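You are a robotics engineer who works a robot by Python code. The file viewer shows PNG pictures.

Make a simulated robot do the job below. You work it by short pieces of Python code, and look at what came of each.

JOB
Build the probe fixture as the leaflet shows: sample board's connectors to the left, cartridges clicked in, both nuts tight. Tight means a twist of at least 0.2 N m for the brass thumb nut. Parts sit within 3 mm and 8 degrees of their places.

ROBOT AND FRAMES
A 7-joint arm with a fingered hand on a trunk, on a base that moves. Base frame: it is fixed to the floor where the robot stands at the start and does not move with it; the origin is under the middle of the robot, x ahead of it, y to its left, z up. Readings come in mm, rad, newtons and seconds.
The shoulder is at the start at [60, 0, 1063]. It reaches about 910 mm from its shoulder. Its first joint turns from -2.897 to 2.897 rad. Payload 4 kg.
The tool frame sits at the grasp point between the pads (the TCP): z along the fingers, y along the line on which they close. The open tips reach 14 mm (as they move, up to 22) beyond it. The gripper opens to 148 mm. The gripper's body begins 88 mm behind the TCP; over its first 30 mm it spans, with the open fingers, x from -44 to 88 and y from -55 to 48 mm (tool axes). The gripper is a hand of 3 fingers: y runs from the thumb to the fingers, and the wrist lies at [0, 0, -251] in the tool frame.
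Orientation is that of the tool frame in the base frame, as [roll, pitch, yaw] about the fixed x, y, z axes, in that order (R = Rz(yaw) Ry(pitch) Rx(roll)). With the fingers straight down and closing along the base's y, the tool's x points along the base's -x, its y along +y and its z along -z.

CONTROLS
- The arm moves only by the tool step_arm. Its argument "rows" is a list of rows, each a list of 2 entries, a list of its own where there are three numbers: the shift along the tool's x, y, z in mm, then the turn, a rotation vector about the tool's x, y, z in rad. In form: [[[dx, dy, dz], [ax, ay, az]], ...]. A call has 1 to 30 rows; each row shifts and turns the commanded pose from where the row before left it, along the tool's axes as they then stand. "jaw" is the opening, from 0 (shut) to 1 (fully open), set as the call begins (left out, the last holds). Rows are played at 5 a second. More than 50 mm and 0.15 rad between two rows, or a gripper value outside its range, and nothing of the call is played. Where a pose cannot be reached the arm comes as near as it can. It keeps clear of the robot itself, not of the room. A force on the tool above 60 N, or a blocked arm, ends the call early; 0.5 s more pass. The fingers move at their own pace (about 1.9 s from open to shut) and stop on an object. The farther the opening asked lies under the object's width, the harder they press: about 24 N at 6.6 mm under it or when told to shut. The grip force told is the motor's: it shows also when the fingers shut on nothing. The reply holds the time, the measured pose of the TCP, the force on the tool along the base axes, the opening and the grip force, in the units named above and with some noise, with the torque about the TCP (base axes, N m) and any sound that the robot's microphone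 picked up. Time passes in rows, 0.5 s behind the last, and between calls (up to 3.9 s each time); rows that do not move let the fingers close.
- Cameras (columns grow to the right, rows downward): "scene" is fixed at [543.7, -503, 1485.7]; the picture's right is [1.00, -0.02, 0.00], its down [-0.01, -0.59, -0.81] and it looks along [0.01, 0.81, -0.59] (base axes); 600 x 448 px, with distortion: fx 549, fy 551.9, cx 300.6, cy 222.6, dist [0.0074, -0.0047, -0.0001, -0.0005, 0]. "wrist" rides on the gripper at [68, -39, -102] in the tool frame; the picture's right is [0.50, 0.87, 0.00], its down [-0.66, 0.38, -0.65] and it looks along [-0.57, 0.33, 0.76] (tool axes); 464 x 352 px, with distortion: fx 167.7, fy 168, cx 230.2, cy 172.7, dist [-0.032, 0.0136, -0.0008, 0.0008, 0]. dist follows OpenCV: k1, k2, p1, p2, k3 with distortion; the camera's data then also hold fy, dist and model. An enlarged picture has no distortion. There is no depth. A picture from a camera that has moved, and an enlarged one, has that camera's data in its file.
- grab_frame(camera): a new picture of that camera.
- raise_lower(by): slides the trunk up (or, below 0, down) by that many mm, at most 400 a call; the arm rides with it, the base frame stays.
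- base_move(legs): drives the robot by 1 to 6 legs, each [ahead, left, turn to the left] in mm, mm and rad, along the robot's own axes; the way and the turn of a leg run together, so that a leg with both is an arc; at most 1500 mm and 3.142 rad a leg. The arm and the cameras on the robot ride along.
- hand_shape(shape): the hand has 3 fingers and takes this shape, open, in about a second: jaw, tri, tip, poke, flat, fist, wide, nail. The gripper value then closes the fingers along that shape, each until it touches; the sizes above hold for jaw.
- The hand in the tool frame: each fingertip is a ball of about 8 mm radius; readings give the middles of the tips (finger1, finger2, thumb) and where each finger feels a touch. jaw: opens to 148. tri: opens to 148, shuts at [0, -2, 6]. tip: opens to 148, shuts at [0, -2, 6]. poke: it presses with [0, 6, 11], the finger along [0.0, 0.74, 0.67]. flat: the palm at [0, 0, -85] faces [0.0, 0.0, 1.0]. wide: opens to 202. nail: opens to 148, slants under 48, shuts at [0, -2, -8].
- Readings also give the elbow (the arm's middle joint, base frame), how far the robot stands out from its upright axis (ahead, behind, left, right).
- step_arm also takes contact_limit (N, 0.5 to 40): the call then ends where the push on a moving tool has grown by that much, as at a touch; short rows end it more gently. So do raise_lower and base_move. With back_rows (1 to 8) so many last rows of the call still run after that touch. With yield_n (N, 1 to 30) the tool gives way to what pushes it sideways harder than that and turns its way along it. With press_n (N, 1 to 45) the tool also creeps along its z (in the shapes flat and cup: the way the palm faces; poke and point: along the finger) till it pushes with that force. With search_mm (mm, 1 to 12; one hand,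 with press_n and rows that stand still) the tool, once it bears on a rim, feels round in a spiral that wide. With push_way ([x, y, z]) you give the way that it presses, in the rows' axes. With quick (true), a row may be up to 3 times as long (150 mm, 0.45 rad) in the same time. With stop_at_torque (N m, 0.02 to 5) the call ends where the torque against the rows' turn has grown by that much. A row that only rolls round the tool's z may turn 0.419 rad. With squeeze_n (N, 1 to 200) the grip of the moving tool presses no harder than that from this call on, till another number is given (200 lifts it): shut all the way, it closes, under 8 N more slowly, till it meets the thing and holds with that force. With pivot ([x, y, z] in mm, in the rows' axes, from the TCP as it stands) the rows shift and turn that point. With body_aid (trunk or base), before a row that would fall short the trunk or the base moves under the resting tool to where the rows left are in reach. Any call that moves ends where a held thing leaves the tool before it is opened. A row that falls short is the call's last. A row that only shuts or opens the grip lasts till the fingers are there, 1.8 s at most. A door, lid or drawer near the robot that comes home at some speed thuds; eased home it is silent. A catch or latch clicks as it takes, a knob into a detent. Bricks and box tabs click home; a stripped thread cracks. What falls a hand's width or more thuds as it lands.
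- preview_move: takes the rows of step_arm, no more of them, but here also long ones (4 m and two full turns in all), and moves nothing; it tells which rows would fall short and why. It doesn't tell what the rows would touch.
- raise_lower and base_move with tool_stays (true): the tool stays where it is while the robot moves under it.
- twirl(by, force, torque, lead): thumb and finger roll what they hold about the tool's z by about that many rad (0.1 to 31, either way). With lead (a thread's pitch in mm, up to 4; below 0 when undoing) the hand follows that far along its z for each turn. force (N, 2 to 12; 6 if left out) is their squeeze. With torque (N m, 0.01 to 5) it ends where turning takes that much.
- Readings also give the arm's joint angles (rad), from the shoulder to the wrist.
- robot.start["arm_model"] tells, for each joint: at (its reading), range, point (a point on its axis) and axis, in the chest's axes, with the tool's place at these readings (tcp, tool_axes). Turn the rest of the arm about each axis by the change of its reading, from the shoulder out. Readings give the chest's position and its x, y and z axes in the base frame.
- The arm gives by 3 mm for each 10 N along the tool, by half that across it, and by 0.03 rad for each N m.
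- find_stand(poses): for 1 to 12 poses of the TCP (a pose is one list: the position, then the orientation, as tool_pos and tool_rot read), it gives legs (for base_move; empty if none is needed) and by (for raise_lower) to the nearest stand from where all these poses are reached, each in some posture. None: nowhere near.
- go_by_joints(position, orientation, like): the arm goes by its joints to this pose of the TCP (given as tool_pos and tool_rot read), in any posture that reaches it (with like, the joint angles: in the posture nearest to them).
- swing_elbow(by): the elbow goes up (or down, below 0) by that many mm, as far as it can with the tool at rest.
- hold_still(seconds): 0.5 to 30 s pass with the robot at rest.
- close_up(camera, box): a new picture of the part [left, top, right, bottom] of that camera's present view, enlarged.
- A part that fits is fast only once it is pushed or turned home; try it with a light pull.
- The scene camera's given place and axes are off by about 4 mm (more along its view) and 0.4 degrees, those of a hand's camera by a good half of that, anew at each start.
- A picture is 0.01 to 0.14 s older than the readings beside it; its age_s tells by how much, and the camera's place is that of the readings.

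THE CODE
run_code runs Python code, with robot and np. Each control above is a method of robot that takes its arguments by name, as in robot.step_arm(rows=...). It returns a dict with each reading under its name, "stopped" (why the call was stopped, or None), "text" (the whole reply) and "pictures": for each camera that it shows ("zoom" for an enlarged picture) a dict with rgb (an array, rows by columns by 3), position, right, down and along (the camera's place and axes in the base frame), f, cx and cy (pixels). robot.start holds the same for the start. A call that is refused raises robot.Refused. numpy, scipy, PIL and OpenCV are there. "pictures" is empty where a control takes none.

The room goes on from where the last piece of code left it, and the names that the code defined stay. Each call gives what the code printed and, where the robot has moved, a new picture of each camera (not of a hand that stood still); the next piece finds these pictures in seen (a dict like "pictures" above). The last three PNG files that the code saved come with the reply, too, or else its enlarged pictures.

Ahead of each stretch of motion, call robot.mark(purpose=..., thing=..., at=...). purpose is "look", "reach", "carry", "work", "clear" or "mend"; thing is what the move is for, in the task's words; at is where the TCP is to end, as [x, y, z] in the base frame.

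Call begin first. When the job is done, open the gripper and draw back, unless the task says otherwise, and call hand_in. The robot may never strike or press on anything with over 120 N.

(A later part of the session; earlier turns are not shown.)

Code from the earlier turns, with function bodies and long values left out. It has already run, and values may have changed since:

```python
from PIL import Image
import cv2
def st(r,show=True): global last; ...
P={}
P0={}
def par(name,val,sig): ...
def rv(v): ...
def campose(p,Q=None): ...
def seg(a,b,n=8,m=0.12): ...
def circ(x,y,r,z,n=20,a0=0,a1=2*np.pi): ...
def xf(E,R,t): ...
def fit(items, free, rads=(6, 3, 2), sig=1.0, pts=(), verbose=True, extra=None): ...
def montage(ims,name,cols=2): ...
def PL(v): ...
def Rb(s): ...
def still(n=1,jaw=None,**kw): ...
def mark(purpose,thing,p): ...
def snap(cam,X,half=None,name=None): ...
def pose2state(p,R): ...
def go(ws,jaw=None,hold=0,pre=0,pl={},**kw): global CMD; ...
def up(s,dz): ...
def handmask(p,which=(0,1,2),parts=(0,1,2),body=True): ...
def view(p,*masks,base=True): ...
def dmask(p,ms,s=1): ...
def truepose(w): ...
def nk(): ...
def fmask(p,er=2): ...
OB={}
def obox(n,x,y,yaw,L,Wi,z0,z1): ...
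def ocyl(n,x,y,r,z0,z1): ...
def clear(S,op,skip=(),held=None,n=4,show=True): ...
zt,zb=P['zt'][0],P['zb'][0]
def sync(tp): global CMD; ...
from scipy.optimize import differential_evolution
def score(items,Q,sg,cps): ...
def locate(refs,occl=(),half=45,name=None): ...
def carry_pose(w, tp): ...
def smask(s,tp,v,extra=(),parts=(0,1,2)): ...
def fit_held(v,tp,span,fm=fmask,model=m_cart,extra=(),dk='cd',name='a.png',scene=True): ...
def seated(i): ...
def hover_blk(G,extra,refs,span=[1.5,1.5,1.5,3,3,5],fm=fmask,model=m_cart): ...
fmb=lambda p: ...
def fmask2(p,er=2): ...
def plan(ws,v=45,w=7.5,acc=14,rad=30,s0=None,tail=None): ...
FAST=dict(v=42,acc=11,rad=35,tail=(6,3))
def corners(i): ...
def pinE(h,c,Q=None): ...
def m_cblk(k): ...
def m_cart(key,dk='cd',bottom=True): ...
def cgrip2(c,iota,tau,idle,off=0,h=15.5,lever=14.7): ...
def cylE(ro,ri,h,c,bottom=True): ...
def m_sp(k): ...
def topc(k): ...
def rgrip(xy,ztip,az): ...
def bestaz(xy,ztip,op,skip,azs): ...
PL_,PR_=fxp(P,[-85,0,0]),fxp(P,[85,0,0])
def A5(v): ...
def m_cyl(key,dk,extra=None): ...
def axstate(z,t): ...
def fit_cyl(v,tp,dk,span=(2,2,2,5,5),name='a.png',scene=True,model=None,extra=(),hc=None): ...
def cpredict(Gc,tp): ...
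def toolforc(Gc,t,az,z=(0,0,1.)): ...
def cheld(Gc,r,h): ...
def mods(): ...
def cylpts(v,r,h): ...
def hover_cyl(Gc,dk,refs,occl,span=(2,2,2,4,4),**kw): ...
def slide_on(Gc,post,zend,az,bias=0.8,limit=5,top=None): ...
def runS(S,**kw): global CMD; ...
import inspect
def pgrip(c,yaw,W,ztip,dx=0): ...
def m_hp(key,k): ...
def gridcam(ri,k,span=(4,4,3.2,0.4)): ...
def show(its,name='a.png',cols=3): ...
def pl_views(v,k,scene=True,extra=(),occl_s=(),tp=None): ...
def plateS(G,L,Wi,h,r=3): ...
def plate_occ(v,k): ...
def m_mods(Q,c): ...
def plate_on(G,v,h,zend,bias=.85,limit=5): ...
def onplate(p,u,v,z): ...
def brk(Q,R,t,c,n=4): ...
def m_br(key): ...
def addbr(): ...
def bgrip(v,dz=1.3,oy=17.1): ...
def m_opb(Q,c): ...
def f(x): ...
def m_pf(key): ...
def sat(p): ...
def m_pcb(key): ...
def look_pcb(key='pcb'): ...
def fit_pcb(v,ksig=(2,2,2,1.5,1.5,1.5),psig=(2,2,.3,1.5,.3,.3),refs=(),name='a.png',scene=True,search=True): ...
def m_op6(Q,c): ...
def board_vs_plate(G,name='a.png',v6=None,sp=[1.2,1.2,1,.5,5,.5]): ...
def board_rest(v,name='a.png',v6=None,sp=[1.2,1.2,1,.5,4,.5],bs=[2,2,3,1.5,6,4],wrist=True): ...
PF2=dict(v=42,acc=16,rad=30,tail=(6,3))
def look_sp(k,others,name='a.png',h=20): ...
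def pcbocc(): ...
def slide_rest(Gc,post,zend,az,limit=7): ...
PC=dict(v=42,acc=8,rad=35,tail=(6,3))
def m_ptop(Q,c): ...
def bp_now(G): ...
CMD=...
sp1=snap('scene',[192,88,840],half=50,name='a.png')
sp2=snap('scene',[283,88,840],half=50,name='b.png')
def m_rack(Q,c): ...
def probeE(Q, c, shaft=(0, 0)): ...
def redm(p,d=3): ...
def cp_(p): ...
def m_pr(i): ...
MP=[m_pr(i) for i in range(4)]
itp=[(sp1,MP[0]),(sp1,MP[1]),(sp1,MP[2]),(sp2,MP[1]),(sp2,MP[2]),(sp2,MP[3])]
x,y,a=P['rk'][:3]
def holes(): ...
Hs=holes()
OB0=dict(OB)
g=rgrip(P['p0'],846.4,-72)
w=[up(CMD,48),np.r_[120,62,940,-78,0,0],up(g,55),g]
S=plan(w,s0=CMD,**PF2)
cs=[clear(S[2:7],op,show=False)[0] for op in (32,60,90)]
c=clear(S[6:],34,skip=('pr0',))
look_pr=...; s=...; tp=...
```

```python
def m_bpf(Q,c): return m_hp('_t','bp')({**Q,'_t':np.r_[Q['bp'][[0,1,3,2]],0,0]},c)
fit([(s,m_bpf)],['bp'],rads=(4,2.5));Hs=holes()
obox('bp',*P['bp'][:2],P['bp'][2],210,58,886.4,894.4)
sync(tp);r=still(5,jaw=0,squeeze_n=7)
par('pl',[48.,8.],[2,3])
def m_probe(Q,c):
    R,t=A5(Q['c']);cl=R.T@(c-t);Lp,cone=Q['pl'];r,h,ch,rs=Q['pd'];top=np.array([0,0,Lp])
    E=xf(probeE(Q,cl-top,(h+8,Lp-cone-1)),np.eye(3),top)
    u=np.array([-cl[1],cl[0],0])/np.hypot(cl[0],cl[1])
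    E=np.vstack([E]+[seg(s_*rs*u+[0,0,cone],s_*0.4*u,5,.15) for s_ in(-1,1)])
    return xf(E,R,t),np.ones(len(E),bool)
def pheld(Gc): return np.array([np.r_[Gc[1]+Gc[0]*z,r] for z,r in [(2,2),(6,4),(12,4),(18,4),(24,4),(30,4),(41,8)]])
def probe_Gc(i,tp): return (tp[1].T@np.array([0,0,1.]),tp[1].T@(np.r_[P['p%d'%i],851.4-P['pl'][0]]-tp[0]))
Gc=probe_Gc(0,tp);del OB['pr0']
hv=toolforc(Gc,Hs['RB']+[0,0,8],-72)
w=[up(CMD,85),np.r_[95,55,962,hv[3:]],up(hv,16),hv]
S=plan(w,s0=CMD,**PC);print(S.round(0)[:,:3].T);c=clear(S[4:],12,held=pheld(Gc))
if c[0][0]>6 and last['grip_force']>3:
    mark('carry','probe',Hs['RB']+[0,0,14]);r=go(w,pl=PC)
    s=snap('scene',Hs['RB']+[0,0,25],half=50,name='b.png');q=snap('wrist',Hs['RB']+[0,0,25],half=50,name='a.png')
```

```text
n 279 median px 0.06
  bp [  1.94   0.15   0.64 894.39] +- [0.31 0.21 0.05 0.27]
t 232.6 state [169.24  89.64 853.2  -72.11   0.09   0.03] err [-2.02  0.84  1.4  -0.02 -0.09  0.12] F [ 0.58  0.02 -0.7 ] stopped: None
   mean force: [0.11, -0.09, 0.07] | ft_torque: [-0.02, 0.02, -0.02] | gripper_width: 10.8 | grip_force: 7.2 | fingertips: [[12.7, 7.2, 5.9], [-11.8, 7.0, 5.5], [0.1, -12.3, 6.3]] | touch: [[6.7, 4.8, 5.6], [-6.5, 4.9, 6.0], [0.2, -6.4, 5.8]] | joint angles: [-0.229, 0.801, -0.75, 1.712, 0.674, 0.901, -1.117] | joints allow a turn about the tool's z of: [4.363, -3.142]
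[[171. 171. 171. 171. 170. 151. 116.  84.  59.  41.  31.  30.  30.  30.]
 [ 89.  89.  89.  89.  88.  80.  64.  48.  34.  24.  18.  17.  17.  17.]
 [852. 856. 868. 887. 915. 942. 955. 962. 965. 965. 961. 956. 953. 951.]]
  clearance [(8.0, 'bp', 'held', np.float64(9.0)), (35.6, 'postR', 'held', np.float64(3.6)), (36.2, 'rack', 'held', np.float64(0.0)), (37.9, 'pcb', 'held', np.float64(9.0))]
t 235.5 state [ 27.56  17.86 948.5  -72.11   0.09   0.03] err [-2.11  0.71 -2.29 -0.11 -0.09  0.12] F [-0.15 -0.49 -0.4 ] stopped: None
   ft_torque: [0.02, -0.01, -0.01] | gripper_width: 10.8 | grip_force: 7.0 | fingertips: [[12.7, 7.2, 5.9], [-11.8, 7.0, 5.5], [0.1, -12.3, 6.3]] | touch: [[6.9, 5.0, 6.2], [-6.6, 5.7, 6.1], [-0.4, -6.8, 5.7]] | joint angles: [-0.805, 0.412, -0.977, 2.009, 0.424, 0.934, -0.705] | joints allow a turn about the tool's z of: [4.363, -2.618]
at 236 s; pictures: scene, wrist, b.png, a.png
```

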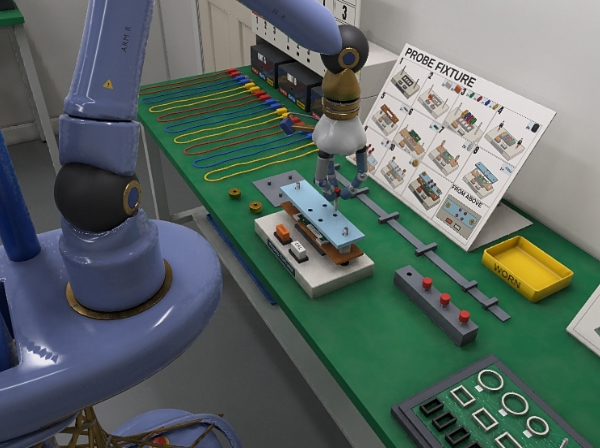

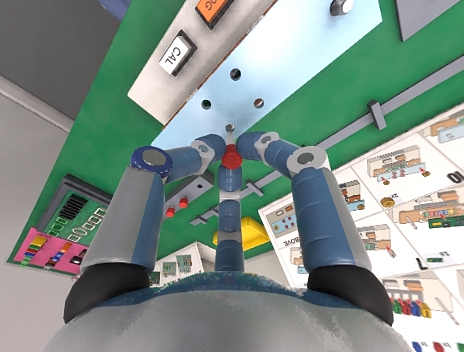

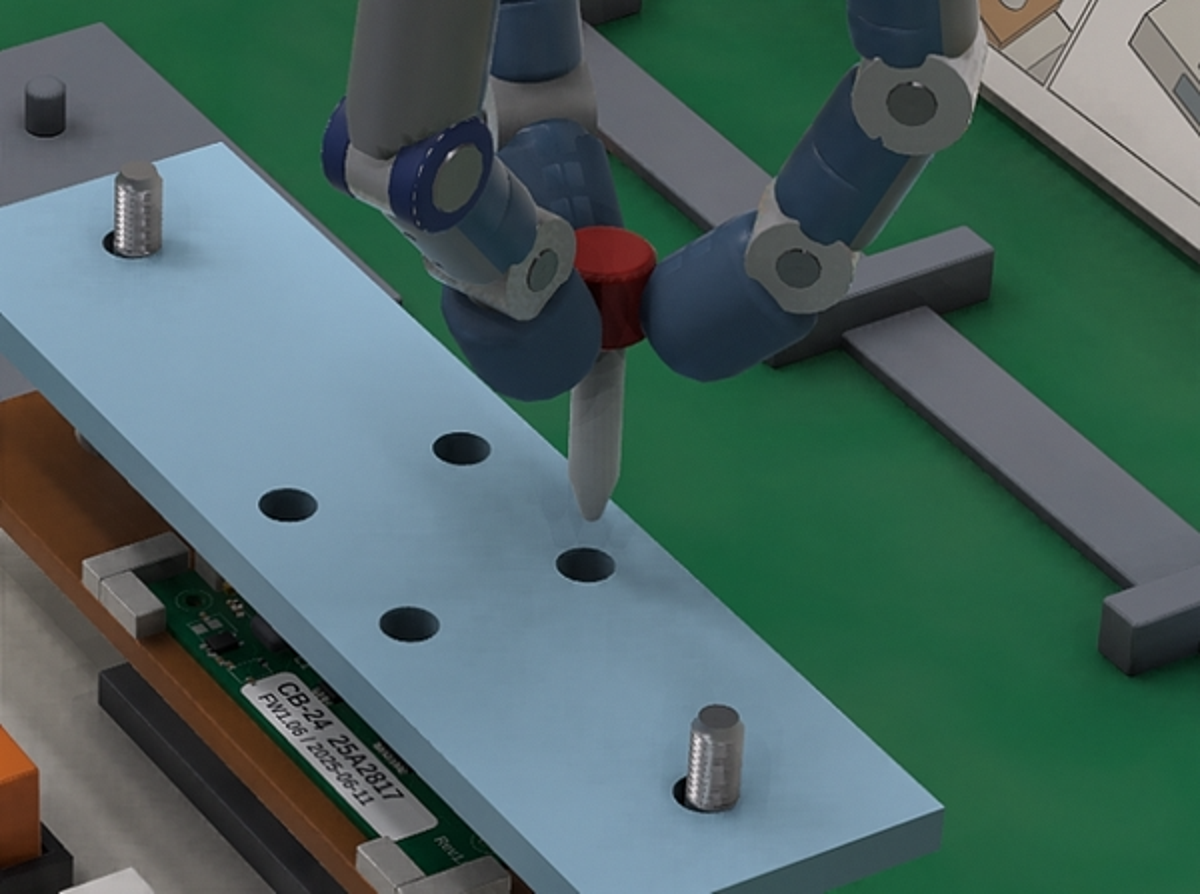

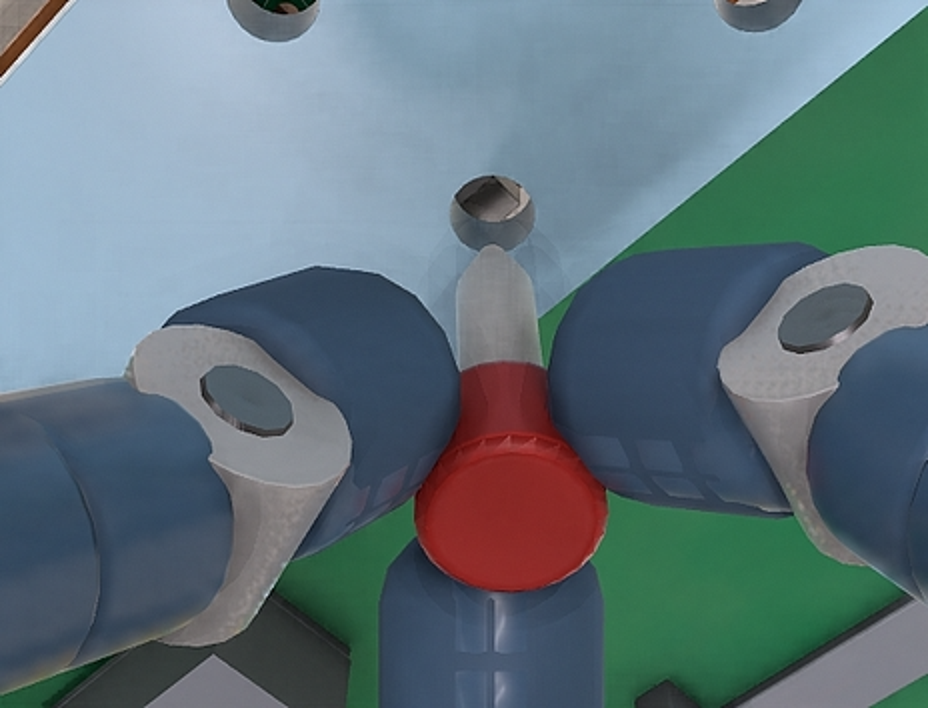

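```python
def m_probe(Q,c):
    R,t=A5(Q['c']);cl=R.T@(c-t);Lp,cone=Q['pl'];r,h,ch,rs=Q['pd'];top=np.array([0,0,Lp])
    E=xf(probeE(Q,cl-top,(h+7,Lp-cone-1)),np.eye(3),top)
    u=np.array([-cl[1],cl[0],0])/np.hypot(cl[0],cl[1]);a=np.arctan2(cl[1],cl[0])
    E=np.vstack([E]+[seg(s_*rs*u+[0,0,cone],s_*1.5*u,5,.15) for s_ in(-1,1)]+[circ(0,0,1.4,0,4,a-.6,a+.6)])
    return xf(E,R,t),np.ones(len(E),bool)
placed={}
def capocc(): return [cylpts(np.r_[h[:2],894.4,0,0],8.5,13.5) for h in placed.values()]
def hover_probe(Gc,n,free=('c',),name='a.png'):
    v=cpredict(Gc,(CMD[:3],Rb(CMD)));Rb_,tb=PL(P['bp'])
    occ=[cylpts(v,6,48)]+capocc()+[cylpts(np.r_[p[:2],894.4,0,0],4.5,15) for p in (PL_,PR_)]
    ri=locate([(Hs[n]+[-6,-6,0],m_bpf),(tb+Rb_@[0,-14,0],m_bpf),(tb+Rb_@[-60,0,0],m_bpf)],occ,half=48)
    k=nk();tp=truepose(ri[0][0]);print('true tool',pose2state(*tp),'err',pose2state(*tp)-CMD);sync(tp)
    v=cpredict(Gc,tp);par('c',v,[3,3,3,6,6]);c=v[:3]+[0,0,25]
    q=fmask(snap('wrist',c,half=42),0);s=snap('scene',c,half=50);s=smask(fmask(s,0),tp,v+[0,0,44,0,0])
    its=[(q,m_probe),(s,m_probe)];v0=v.copy();cps=[campose(p) for p,_ in its];Q=dict(P);sp=np.array([1.5,1.5,2,4,4.])
    def tov(x): u=v0+x*sp;u[:3]+=(A5(v0)[0]-A5(u)[0])@np.array([0,0,43]);return u
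    def f(x): Q['c']=tov(x);return -score(its,Q,1.6,cps)+0.5*(x*x).sum()
    o=differential_evolution(f,[(-1,1)]*5,popsize=8,maxiter=32,seed=0,polish=False,tol=0,x0=np.zeros(5),mutation=(.4,.8),recombination=.9);P['c']=tov(o.x)
    fit(its,list(free),rads=(4,2.5,2) if len(free)>1 else (2.5,2),verbose=len(free)>1);print('was',v,'\nheld',P['c'],'tip vs hole',P['c'][:3]-Hs[n])
    montage([dmask(q,[m_probe,m_bpf],2),dmask(s,[m_probe,m_bpf],2)[94:802,136:1064]],name)
    R,t=A5(P['c']);return (tp[1].T@R[:,2],tp[1].T@(t-tp[0])),tp
par('pl',[46.,8.],[3,3]);Gc=(Gc[0],Gc[1]+2*Gc[0])
Gc,tp=hover_probe(Gc,'RB',free=('c','pl'))
```

```text
true tool [ 30.01  17.66 949.69 -72.06   0.08  -0.15] err [ 0.34  0.52 -1.1  -0.06 -0.1  -0.05]
n 82 median px 0.29
  c [ 30.05  16.89 903.6   -0.58  -2.67] +- [0.09 0.09 0.18 0.19 0.17]
  pl [47.15  8.31] +- [0.2  0.66]
was [ 30.14  16.89 903.29  -0.1   -0.05] 
held [ 30.05  16.89 903.6   -0.58  -2.67] tip vs hole [0.29 0.44 9.2 ]
at 236 s; pictures: a.png
```

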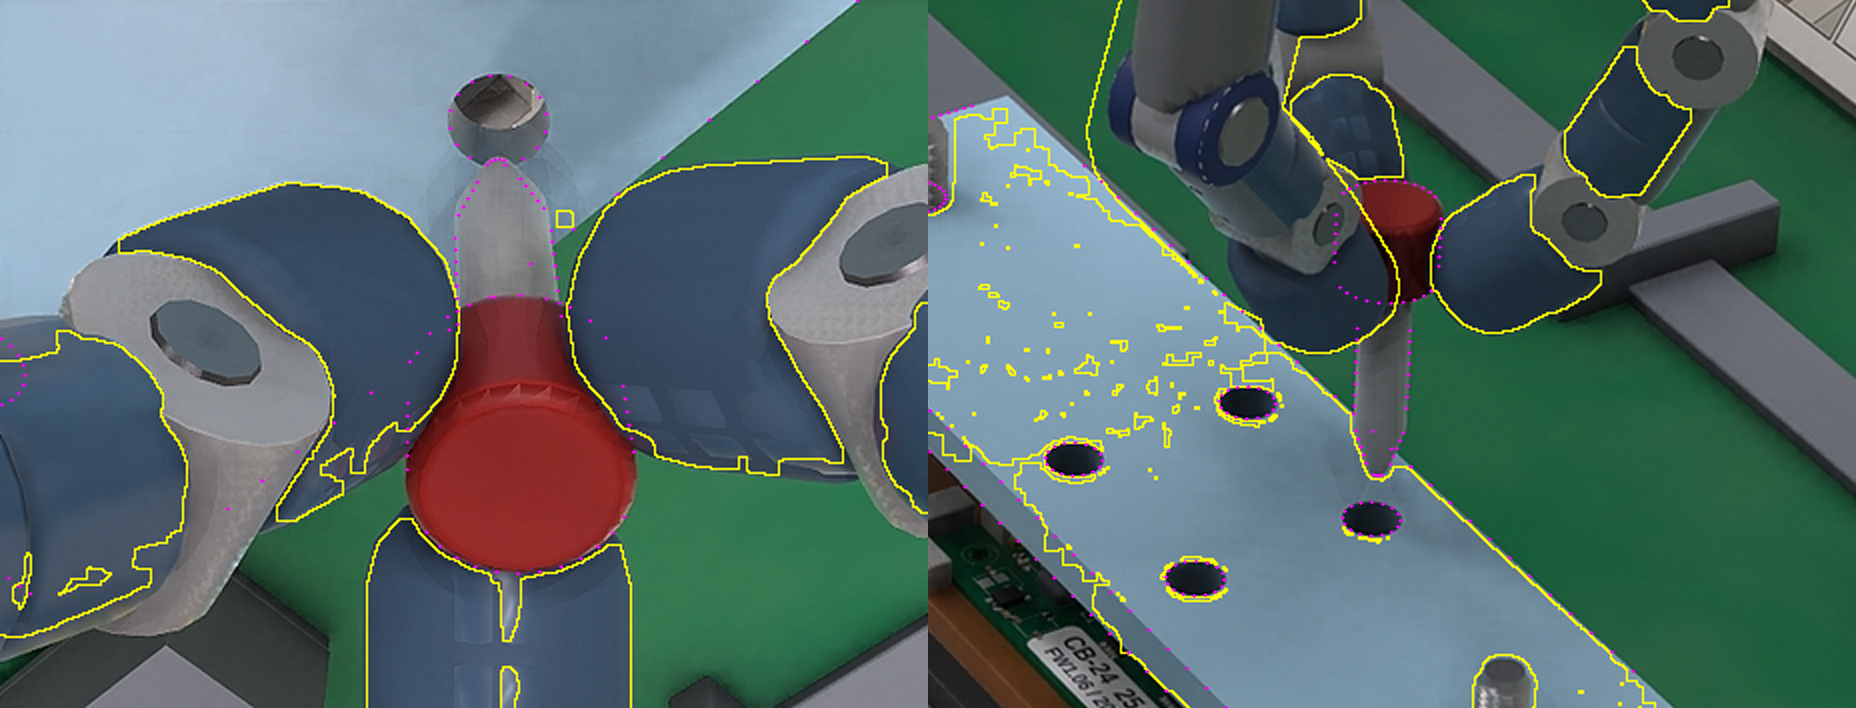

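```python
def fmask(p,er=2):
    h=cv2.cvtColor(cv2.GaussianBlur(p['rgb'],(0,0),1.2),cv2.COLOR_RGB2HSV).astype(int)
    m=((h[...,0]>96)&(h[...,0]<120)&(h[...,1]>78)&(h[...,1]<175)&(h[...,2]<150)).astype(np.uint8)
    m=cv2.morphologyEx(m,cv2.MORPH_OPEN,np.ones((7,7),np.uint8));m=cv2.erode(m,np.ones((2*er+1,2*er+1),np.uint8)).astype(bool)
    p['mask']=m;return p
s=snap('scene',P['c'][:3]+[0,0,25],half=50)
im=dmask(s,[m_probe],4);Image.fromarray(im[500:1350,900:1500]).save('b.png')
print(A5(P['c']), tp[0]+tp[1]@np.mean(last['fingertips'],0))
```

```text
(array([[ 1.  ,  0.  , -0.05],
       [ 0.  ,  1.  ,  0.01],
       [ 0.05, -0.01,  1.  ]]), array([ 30.05,  16.89, 903.6 ])) [ 29.51  18.17 943.79]
at 236 s; pictures: b.png
```

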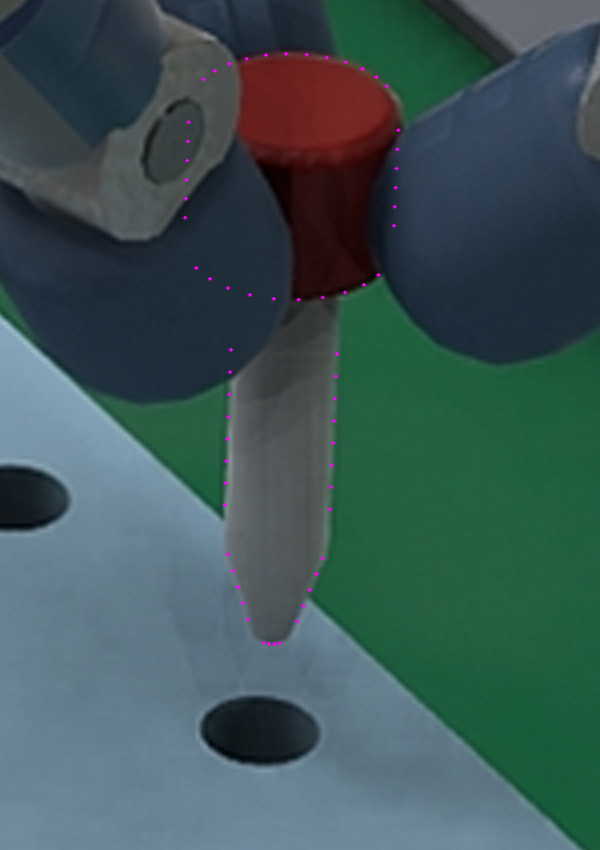

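```python
def probe_in(Gc,n,az,bias=.85,limit=5,ztool=910.6):
    v=P['c'];h=Hs[n];t=np.r_[v[:2]+bias*(h[:2]-v[:2]),h[2]+0.5];g=toolforc(Gc,t,az);print('step',g-CMD)
    e=g.copy();e[2]=ztool
    n1=max(2,int(np.ceil((CMD[2]-g[2])/3.5)));S=np.vstack([np.linspace(CMD,g,n1+1),np.linspace(g,e,int(np.ceil((g[2]-e[2])/4.9))+1)[1:]])
    return runS(S,contact_limit=limit)
r=probe_in(Gc,'RB',-72)
s=snap('scene',Hs['RB']+[0,0,0],half=50,name='b.png')
```

```text
step [ 1.9  -0.84 -8.75  0.06  0.58  2.67]
t 237.9 state [ 30.28  15.12 912.8  -71.74   0.91   2.65] err [-1.63 -1.71  2.2   0.26  0.25  0.13] F [ 0.13 -0.18  0.5 ] stopped: None
   ft_torque: [-0.04, 0.02, 0.01] | gripper_width: 10.8 | grip_force: 7.6 | fingertips: [[12.7, 7.2, 5.9], [-11.8, 7.0, 5.5], [0.1, -12.3, 6.3]] | touch: [[6.8, 4.6, 5.8], [-7.5, 4.4, 6.4], [0.3, -6.1, 6.3]] | joint angles: [-0.689, 0.456, -0.881, 2.068, 0.545, 0.84, -0.836] | joints allow a turn about the tool's z of: [4.363, -2.443]
at 238 s; pictures: scene, wrist, b.png
```

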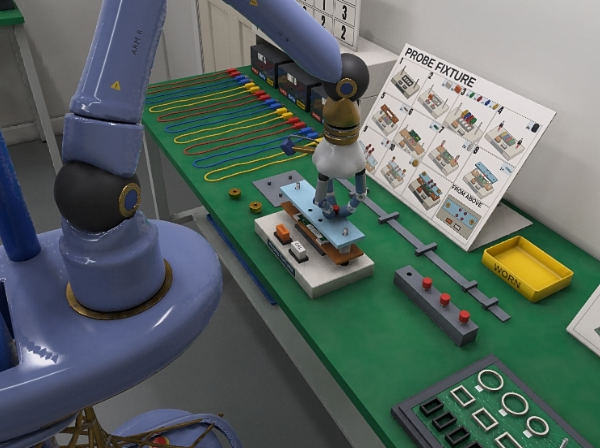

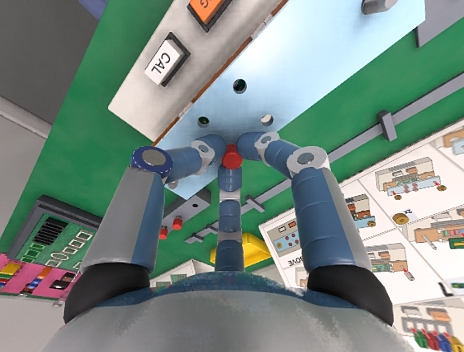

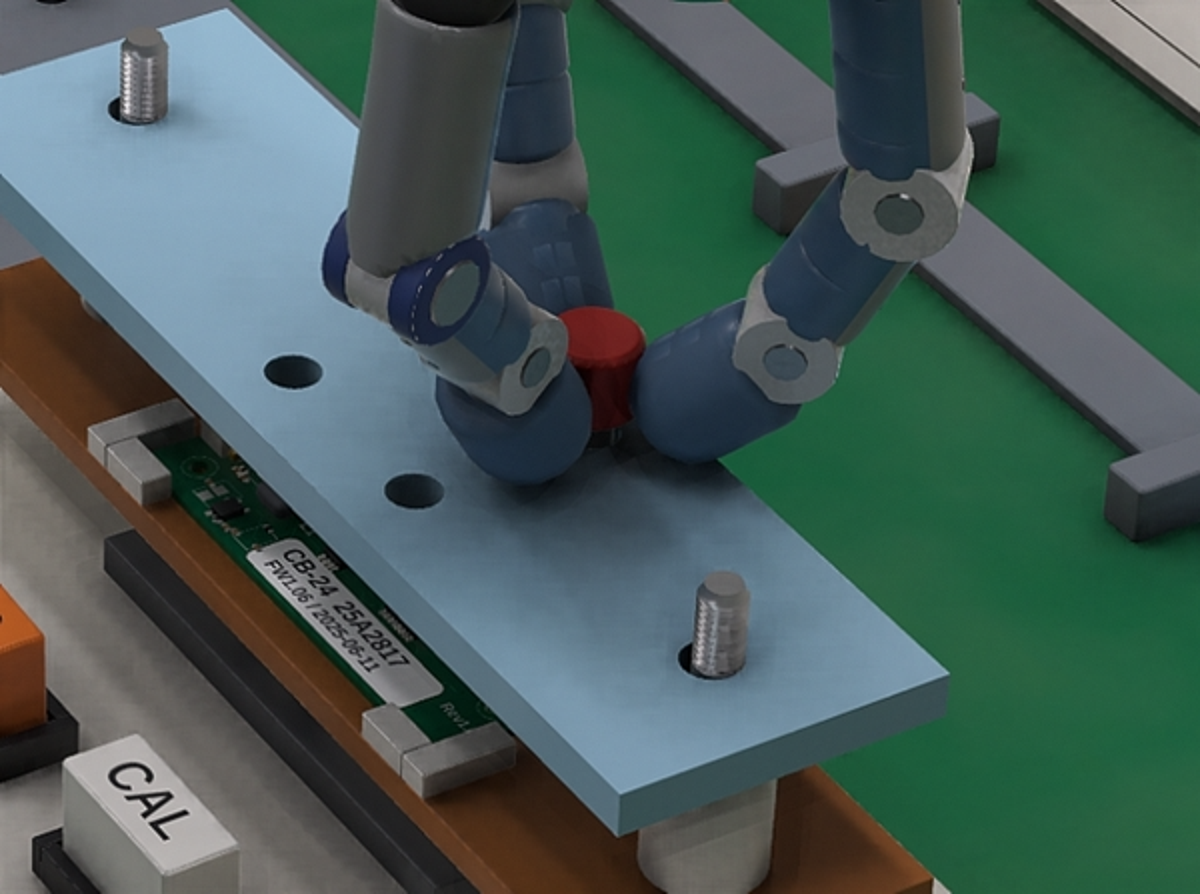

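```python
def next_probe(n,i,az=-72,rel=24):
    placed[n]=Hs[n];ocyl('c'+n,*Hs[n][:2],8,894.4,907.5)
    g=rgrip(P['p%d'%i],847.0,az)
    w=[up(CMD,32),np.r_[125+10*i,66,935,(CMD[3]+az)/2,0,0],up(g,52),g]
    S=plan(w,s0=CMD,**FAST);c1=clear(S[:3],34,skip=('c'+n,'bp'));c2=clear(S[2:],34,skip=('pr%d'%i,))
    assert c1[0][0]>2 and c2[0][0]>5
    mark('clear','probe',up(CMD,32)[:3]);still(1,jaw=rel)
    mark('reach','probe',g[:3]);r=go(w,jaw=34,pl=FAST)
    s=snap('scene',np.r_[12,0,895],half=50,name='b.png')
    return look_pr(i),g
tp,g=next_probe('RB',1)
```

```text
clearance [(31.7, 'pcb', 'f2.2', np.float64(0.0)), (34.6, 'postR', 'f2.2', np.float64(0.0)), (35.1, 'wR', 'f2.2', np.float64(0.0)), (35.3, 'brE11', 'f1.2', np.float64(0.0))]
  clearance [(8.8, 'rack', 'f0.2', np.float64(10.0)), (15.9, 'pr2', 'f1.2', np.float64(10.0)), (16.5, 'cRB', 'f0.2', np.float64(0.2)), (17.7, 'postR', 'f2.2', np.float64(1.6))]
t 239.1 state [ 30.22  14.81 912.9  -71.74   0.87   2.76] err [-1.68 -2.02  2.3   0.26  0.21  0.24] F [ 0.25 -0.37  1.2 ] stopped: None
   mean force: [0.29, -0.29, 0.13] | ft_torque: [-0.02, -0.01, 0.04] | gripper_width: 22.8 | grip_force: 0.0 | fingertips: [[16.5, 10.0, 6.6], [-18.4, 9.8, 6.0], [-0.1, -20.1, 5.8]] | joint angles: [-0.689, 0.456, -0.881, 2.068, 0.545, 0.84, -0.836] | joints allow a turn about the tool's z of: [4.363, -2.443]
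t 241.9 state [212.03  89.92 854.1  -71.71   0.23   0.14] err [-4.34  1.36  1.3   0.29  0.23  0.14] F [ 0.39 -0.33  0.  ] stopped: None
   ft_torque: [-0.01, -0.02, 0.01] | gripper_width: 32.8 | grip_force: 0.1 | fingertips: [[21.7, 12.3, 6.0], [-21.6, 12.2, 5.7], [-0.2, -25.4, 5.8]] | joint angles: [-0.12, 0.829, -0.744, 1.644, 0.672, 0.939, -1.192] | joints allow a turn about the tool's z of: [4.538, -2.967]
true tool [215.03  88.69 853.78 -71.7    0.16   0.03] err [-1.34  0.13  0.98  0.3   0.16  0.03]
at 242 s; pictures: scene, wrist, b.png, a.png
```

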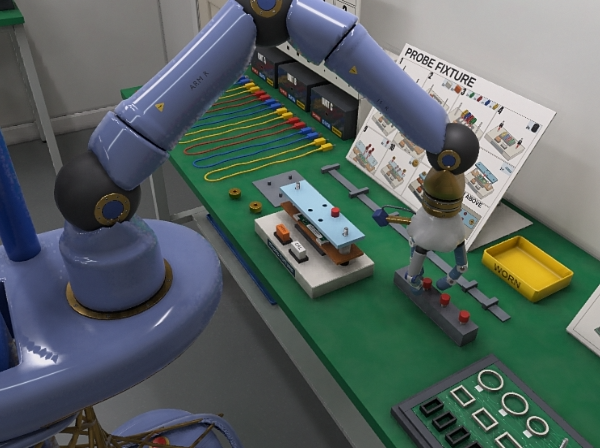

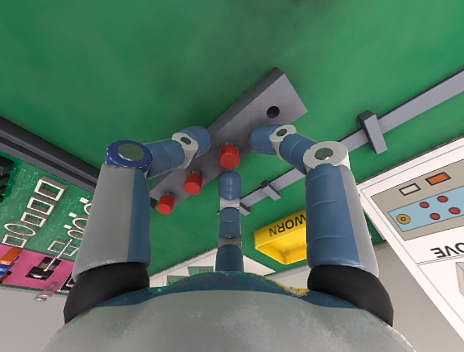

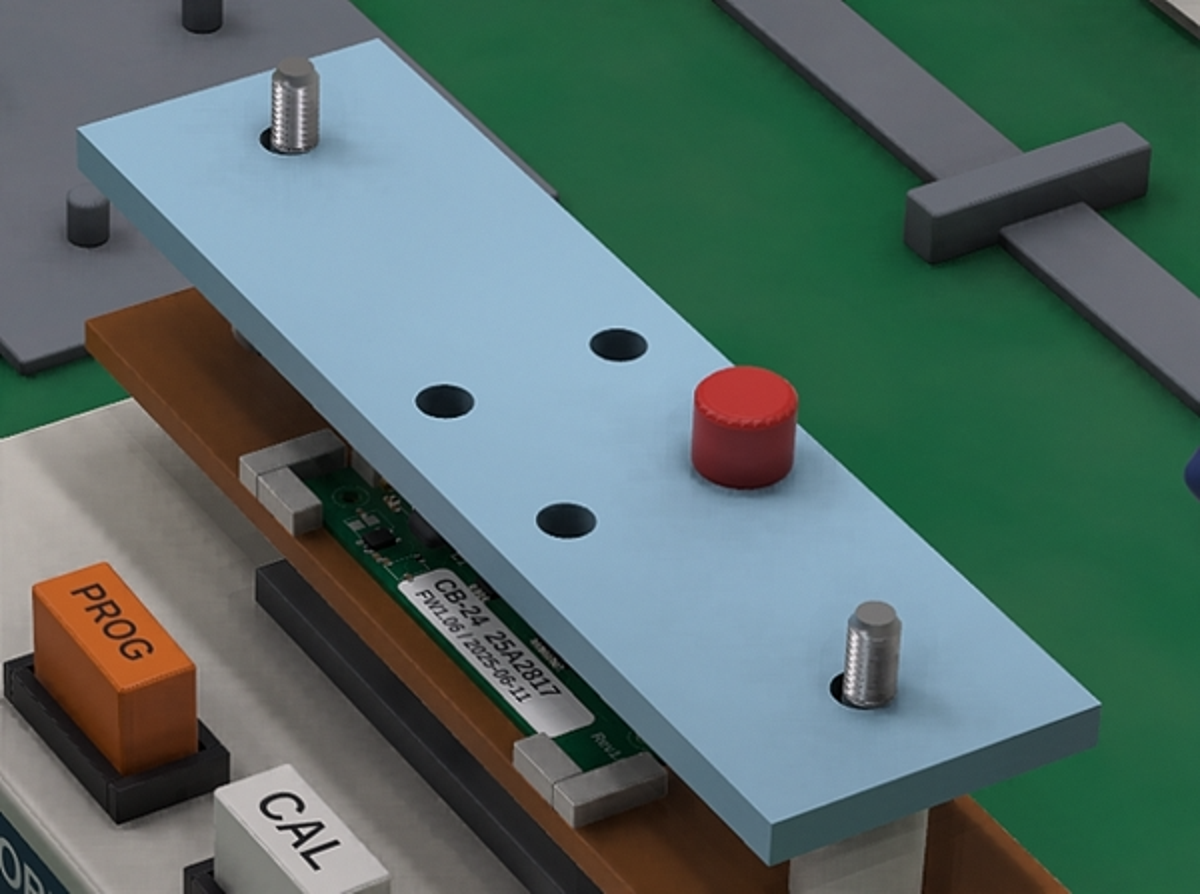

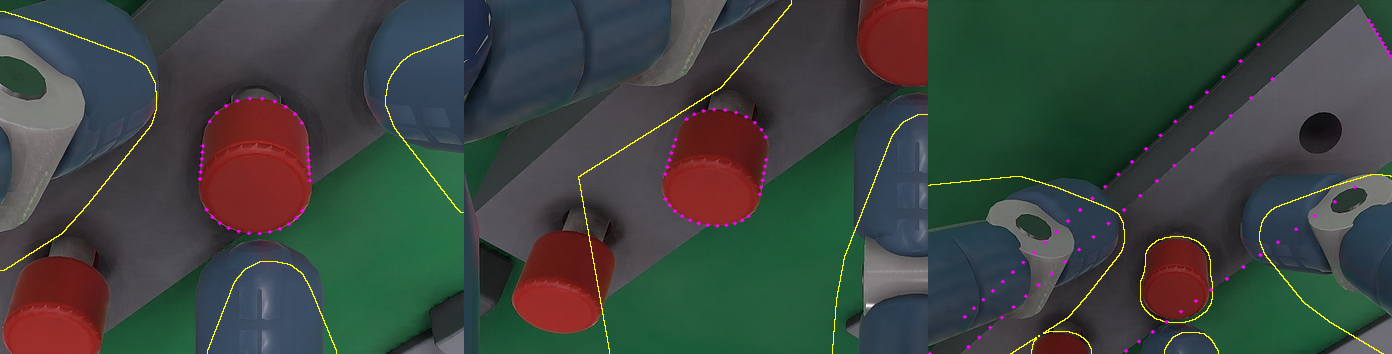

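```python
def take_probe(i,tp,g,n,az):
    sync(tp);d=g[:3]-CMD[:3]
    if np.linalg.norm(d[:2])>1.0 or abs(d[2])>1.5:
        g2=CMD.copy();g2[:3]+=0.85*d;r=go([g2],jaw=0,squeeze_n=7,hold=5,pl=dict(v=3,w=2,acc=6));tp=(CMD[:3].copy(),Rb(CMD))
    else: r=still(5,jaw=0,squeeze_n=7)
    assert last['grip_force']>3 and all(2<t[2]<9 for t in last['touch'])
    Gc=probe_Gc(i,tp);del OB['pr%d'%i]
    hv=toolforc(Gc,Hs[n]+[0,0,7],az)
    w=[up(CMD,85),np.r_[100,58,968,(CMD[3]+az)/2,0,0],up(hv,24),hv]
    S=plan(w,s0=CMD,**PC);c=clear(S[4:],12,held=pheld(Gc));assert c[0][0]>5
    mark('carry','probe',Hs[n]+[0,0,16]);r=go(w,pl=PC)
    return hover_probe(Gc,n)
Gc,tp=take_probe(1,tp,g,'LB',-62)
```

```text
t 243.4 state [214.28  89.04 853.6  -71.71   0.27   0.03] err [-1.88  0.45  0.65 -0.01  0.1   0.  ] F [0.2  0.57 0.7 ] stopped: None
   mean force: [0.18, 0.26, 0.17] | ft_torque: [-0.01, 0.01, 0.0] | gripper_width: 12.5 | grip_force: 6.8 | fingertips: [[11.6, 7.2, 5.8], [-11.2, 5.3, 6.0], [0.4, -14.5, 5.7]] | touch: [[6.6, 3.9, 5.0], [-5.8, 3.9, 6.2], [0.9, -8.5, 4.9]] | joint angles: [-0.117, 0.831, -0.744, 1.642, 0.672, 0.937, -1.194] | joints allow a turn about the tool's z of: [4.538, -2.967]
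  clearance [(7.0, 'bp', 'held', np.float64(11.0)), (16.6, 'cRB', 'held', np.float64(5.8)), (36.9, 'pcb', 'held', np.float64(11.0)), (36.9, 'rack', 'held', np.float64(0.0))]
t 246.7 state [ -6.47  16.08 950.5  -62.25   0.05   0.22] err [-0.04  0.05  0.41 -0.25 -0.11  0.17] F [-0.36 -0.03  0.1 ] stopped: None
   ft_torque: [0.03, -0.01, -0.01] | gripper_width: 12.2 | grip_force: 7.1 | fingertips: [[12.2, 6.3, 6.7], [-9.6, 5.9, 5.6], [0.4, -14.5, 5.7]] | touch: [[8.8, 3.4, 6.1], [-5.9, 3.5, 6.3], [1.0, -8.7, 4.3]] | joint angles: [-0.85, 0.389, -0.925, 2.011, 0.393, 0.925, -0.763] | joints allow a turn about the tool's z of: [4.363, -2.443]
true tool [ -3.84  16.25 950.86 -62.33   0.16   0.16] err [ 2.59  0.21  0.78 -0.33  0.    0.11]
was [ -3.73  16.26 902.17   0.     0.11] 
held [ -3.35  16.65 901.73   3.62  -2.34] tip vs hole [2.88 0.6  7.34]
at 247 s; pictures: scene, wrist, a.png
```

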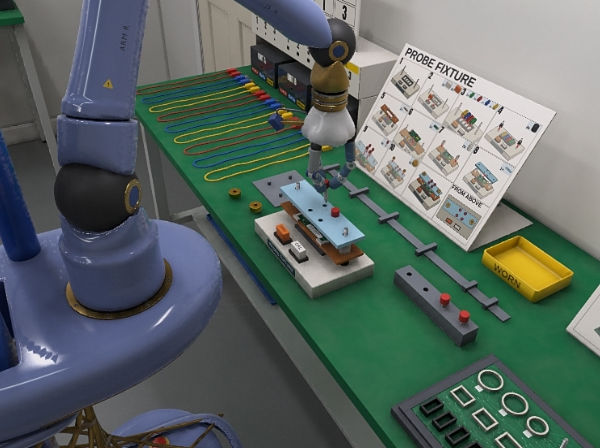

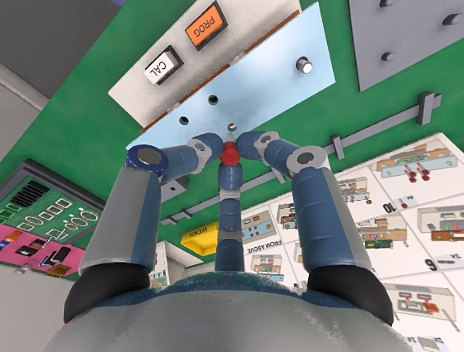

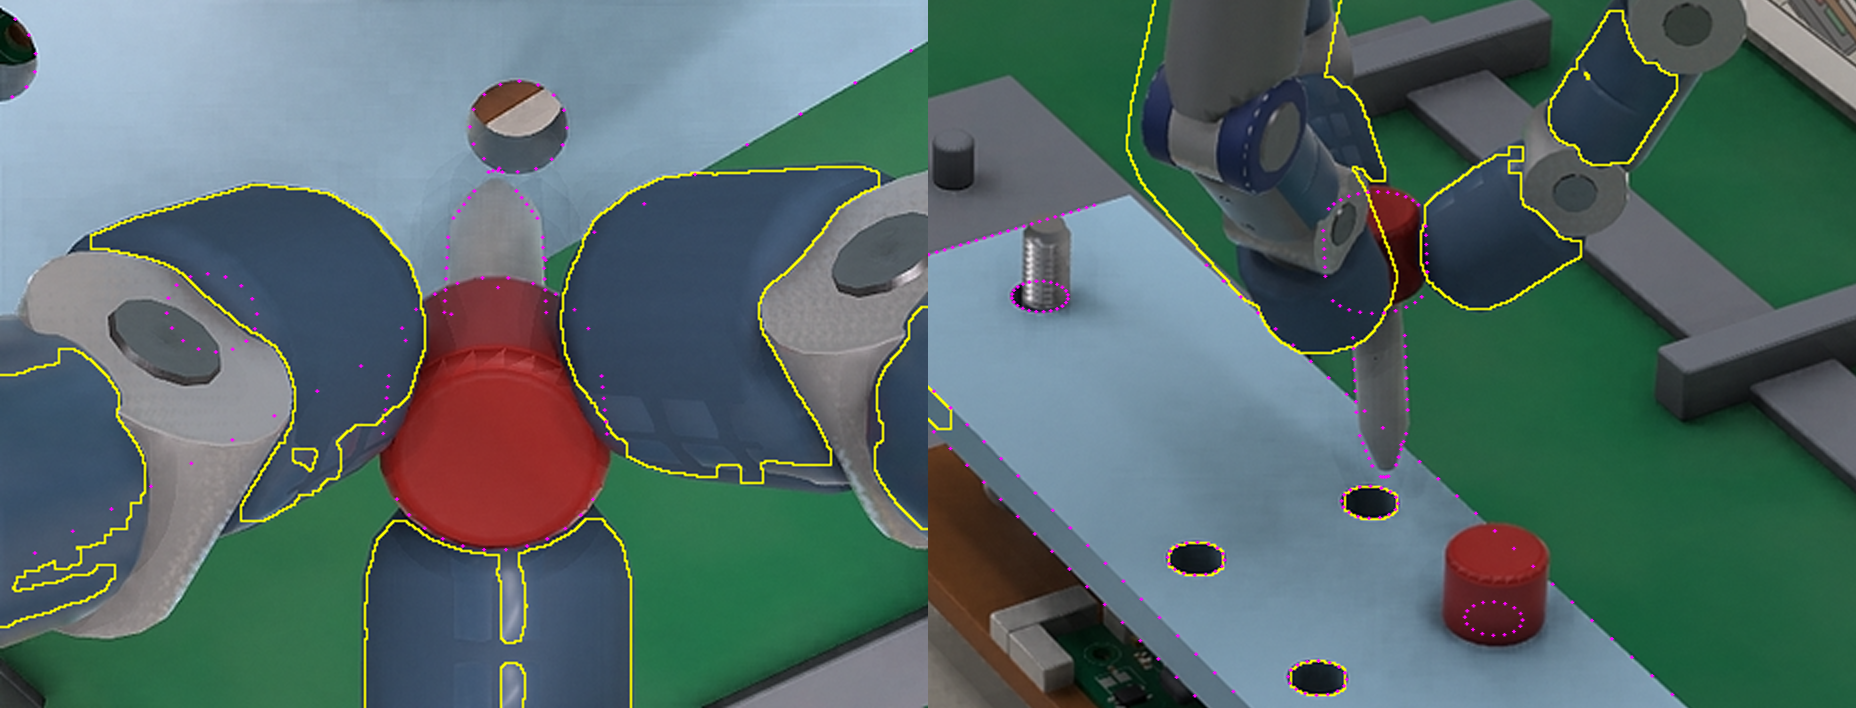

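```python
src=inspect.getsource(hover_probe).replace("sp=np.array([1.5,1.5,2,4,4.])","sp=np.array([3.2,3.2,3,8,8.])").replace("maxiter=32","maxiter=55").replace("popsize=8","popsize=10")
exec(src)
Gc,tp=hover_probe(Gc,'LB')
```

```text
true tool [ -3.84  16.25 950.86 -62.33   0.16   0.16] err [-0.01  0.    0.    0.   -0.   -0.  ]
was [ -3.36  16.65 901.74   3.62  -2.34] 
held [ -3.24  17.01 902.76   4.88  -3.  ] tip vs hole [2.99 0.96 8.37]
at 247 s; pictures: a.png
```

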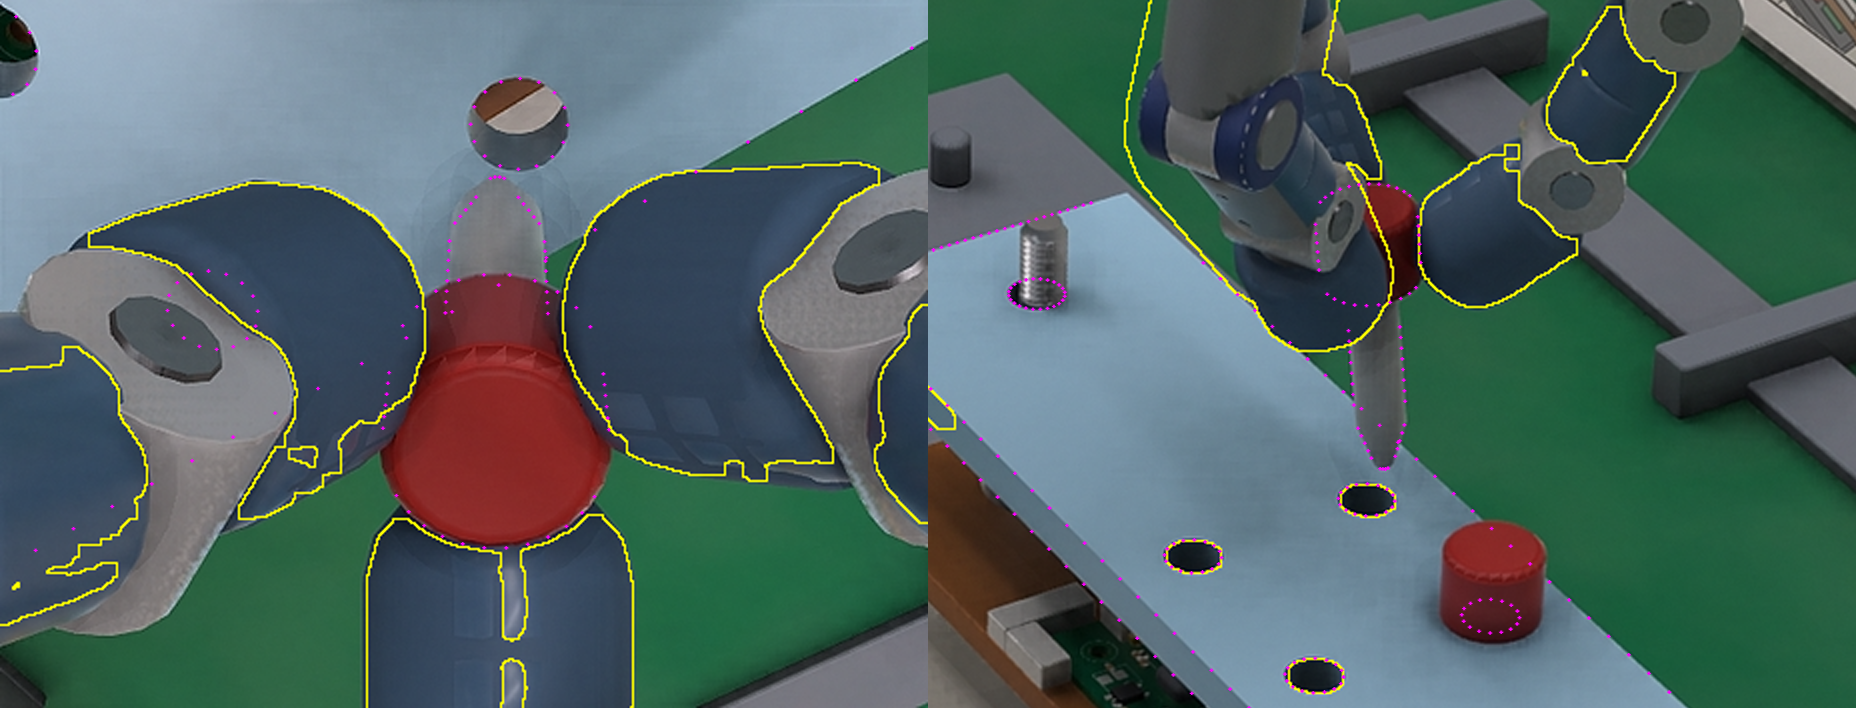

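```python
e=toolforc(Gc,Hs['LB']-[0,0,31],-62);print(e);c=clear(e,24)
r=probe_in(Gc,'LB',-62,ztool=911.3)
s=snap('scene',Hs['LB']+[0,0,0],half=50,name='b.png')
```

```text
[ -4.34  19.4  911.35 -62.    -4.74   3.13]
  clearance [(3.3, 'bp', 'f1.2', np.float64(0.0)), (12.7, 'cRB', 'f2.2', np.float64(0.0)), (33.3, 'pcb', 'f1.2', np.float64(0.0)), (36.7, 'postL', 'f0.2', np.float64(0.0))]
step [-0.05  3.29 -8.01  0.33 -4.9   2.97]
t 249.1 state [ -5.82  20.4  911.   -61.86  -4.57   3.02] err [-1.93  0.86 -0.3   0.14  0.17 -0.11] F [-0.68  1.05  0.6 ] stopped: None
   ft_torque: [0.01, -0.02, -0.01] | gripper_width: 12.2 | grip_force: 6.6 | fingertips: [[12.2, 6.3, 6.7], [-9.6, 5.9, 5.6], [0.4, -14.5, 5.7]] | touch: [[8.0, 3.8, 6.4], [-7.2, 2.5, 8.2], [0.8, -8.4, 5.5]] | joint angles: [-0.695, 0.517, -0.813, 1.967, 0.515, 0.958, -0.885] | joints allow a turn about the tool's z of: [4.363, -2.443]
at 249 s; pictures: scene, wrist, b.png
```

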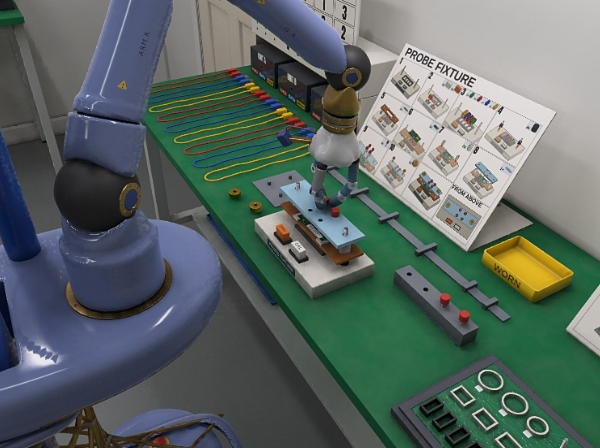

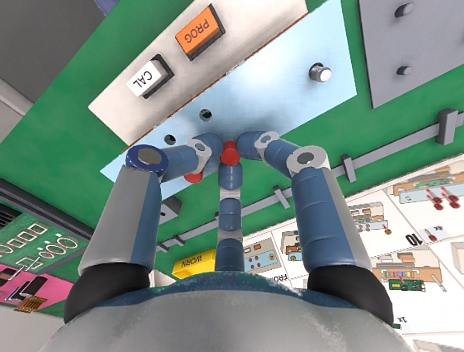

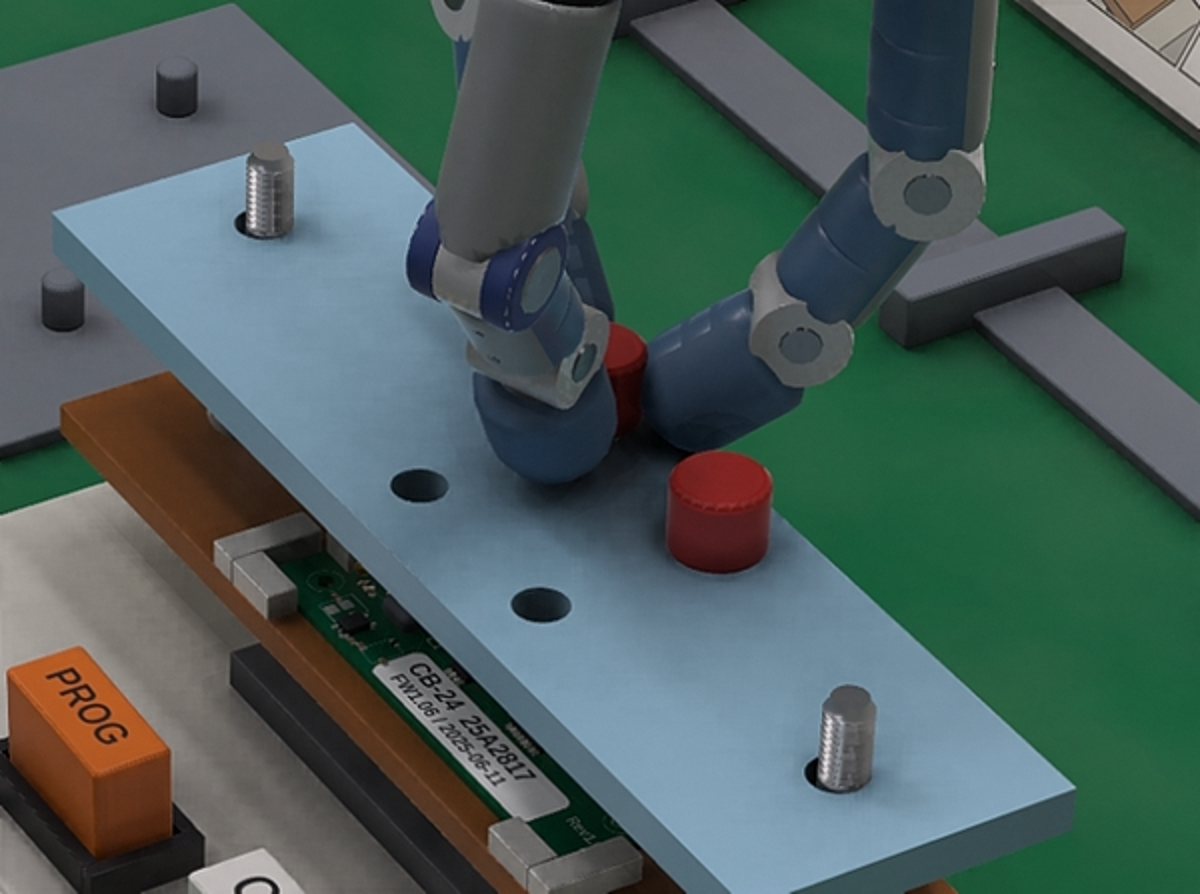

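```python
tp,g=next_probe('LB',2,az=-76)
def off(g,d=1.2): a=np.radians(g[3]-60);g=g.copy();g[:2]-=d*np.array([np.cos(a),np.sin(a)]);return g
g=off(g);print(g-pose2state(*tp))
```

```text
clearance [(13.3, 'cRB', 'f2.2', np.float64(0.0)), (34.2, 'pcb', 'f2.2', np.float64(0.0)), (34.3, 'postL', 'f0.2', np.float64(0.0)), (37.6, 'brS-11', 'f0.2', np.float64(0.0))]
  clearance [(8.8, 'rack', 'f0.2', np.float64(12.0)), (13.8, 'pr3', 'f1.2', np.float64(12.0)), (16.7, 'cLB', 'f0.2', np.float64(0.2)), (19.1, 'cRB', 'f2.2', np.float64(0.4))]
t 250.4 state [ -5.95  20.36 911.1  -61.74  -4.57   3.01] err [-2.06  0.82 -0.2   0.26  0.16 -0.12] F [ 0.71 -0.16  0.5 ] stopped: None
   mean force: [0.1, -0.13, 0.31] | ft_torque: [-0.01, 0.02, -0.03] | gripper_width: 24.6 | grip_force: 0.1 | fingertips: [[16.6, 8.9, 6.6], [-19.4, 11.4, 5.8], [0.7, -20.7, 6.1]] | joint angles: [-0.696, 0.517, -0.813, 1.967, 0.515, 0.958, -0.885] | joints allow a turn about the tool's z of: [4.363, -2.443]
t 253.5 state [258.09  91.38 850.9  -75.72   0.19   0.11] err [-3.28  2.3  -1.9   0.28  0.19  0.11] F [-0.32 -0.17  0.8 ] stopped: None
   ft_torque: [-0.01, 0.02, 0.01] | gripper_width: 33.4 | grip_force: 0.0 | fingertips: [[21.2, 12.9, 6.5], [-22.8, 12.1, 6.2], [-0.1, -24.2, 6.2]] | joint angles: [-0.024, 0.888, -0.756, 1.55, 0.696, 0.986, -1.19] | joints allow a turn about the tool's z of: [4.363, -2.967]
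true tool [260.06  90.14 851.   -75.71   0.07   0.06] err [-1.3   1.06 -1.8   0.29  0.07  0.06]
[ 2.17 -0.22  1.8  -0.29 -0.07 -0.06]
at 254 s; pictures: scene, wrist, b.png, a.png
```

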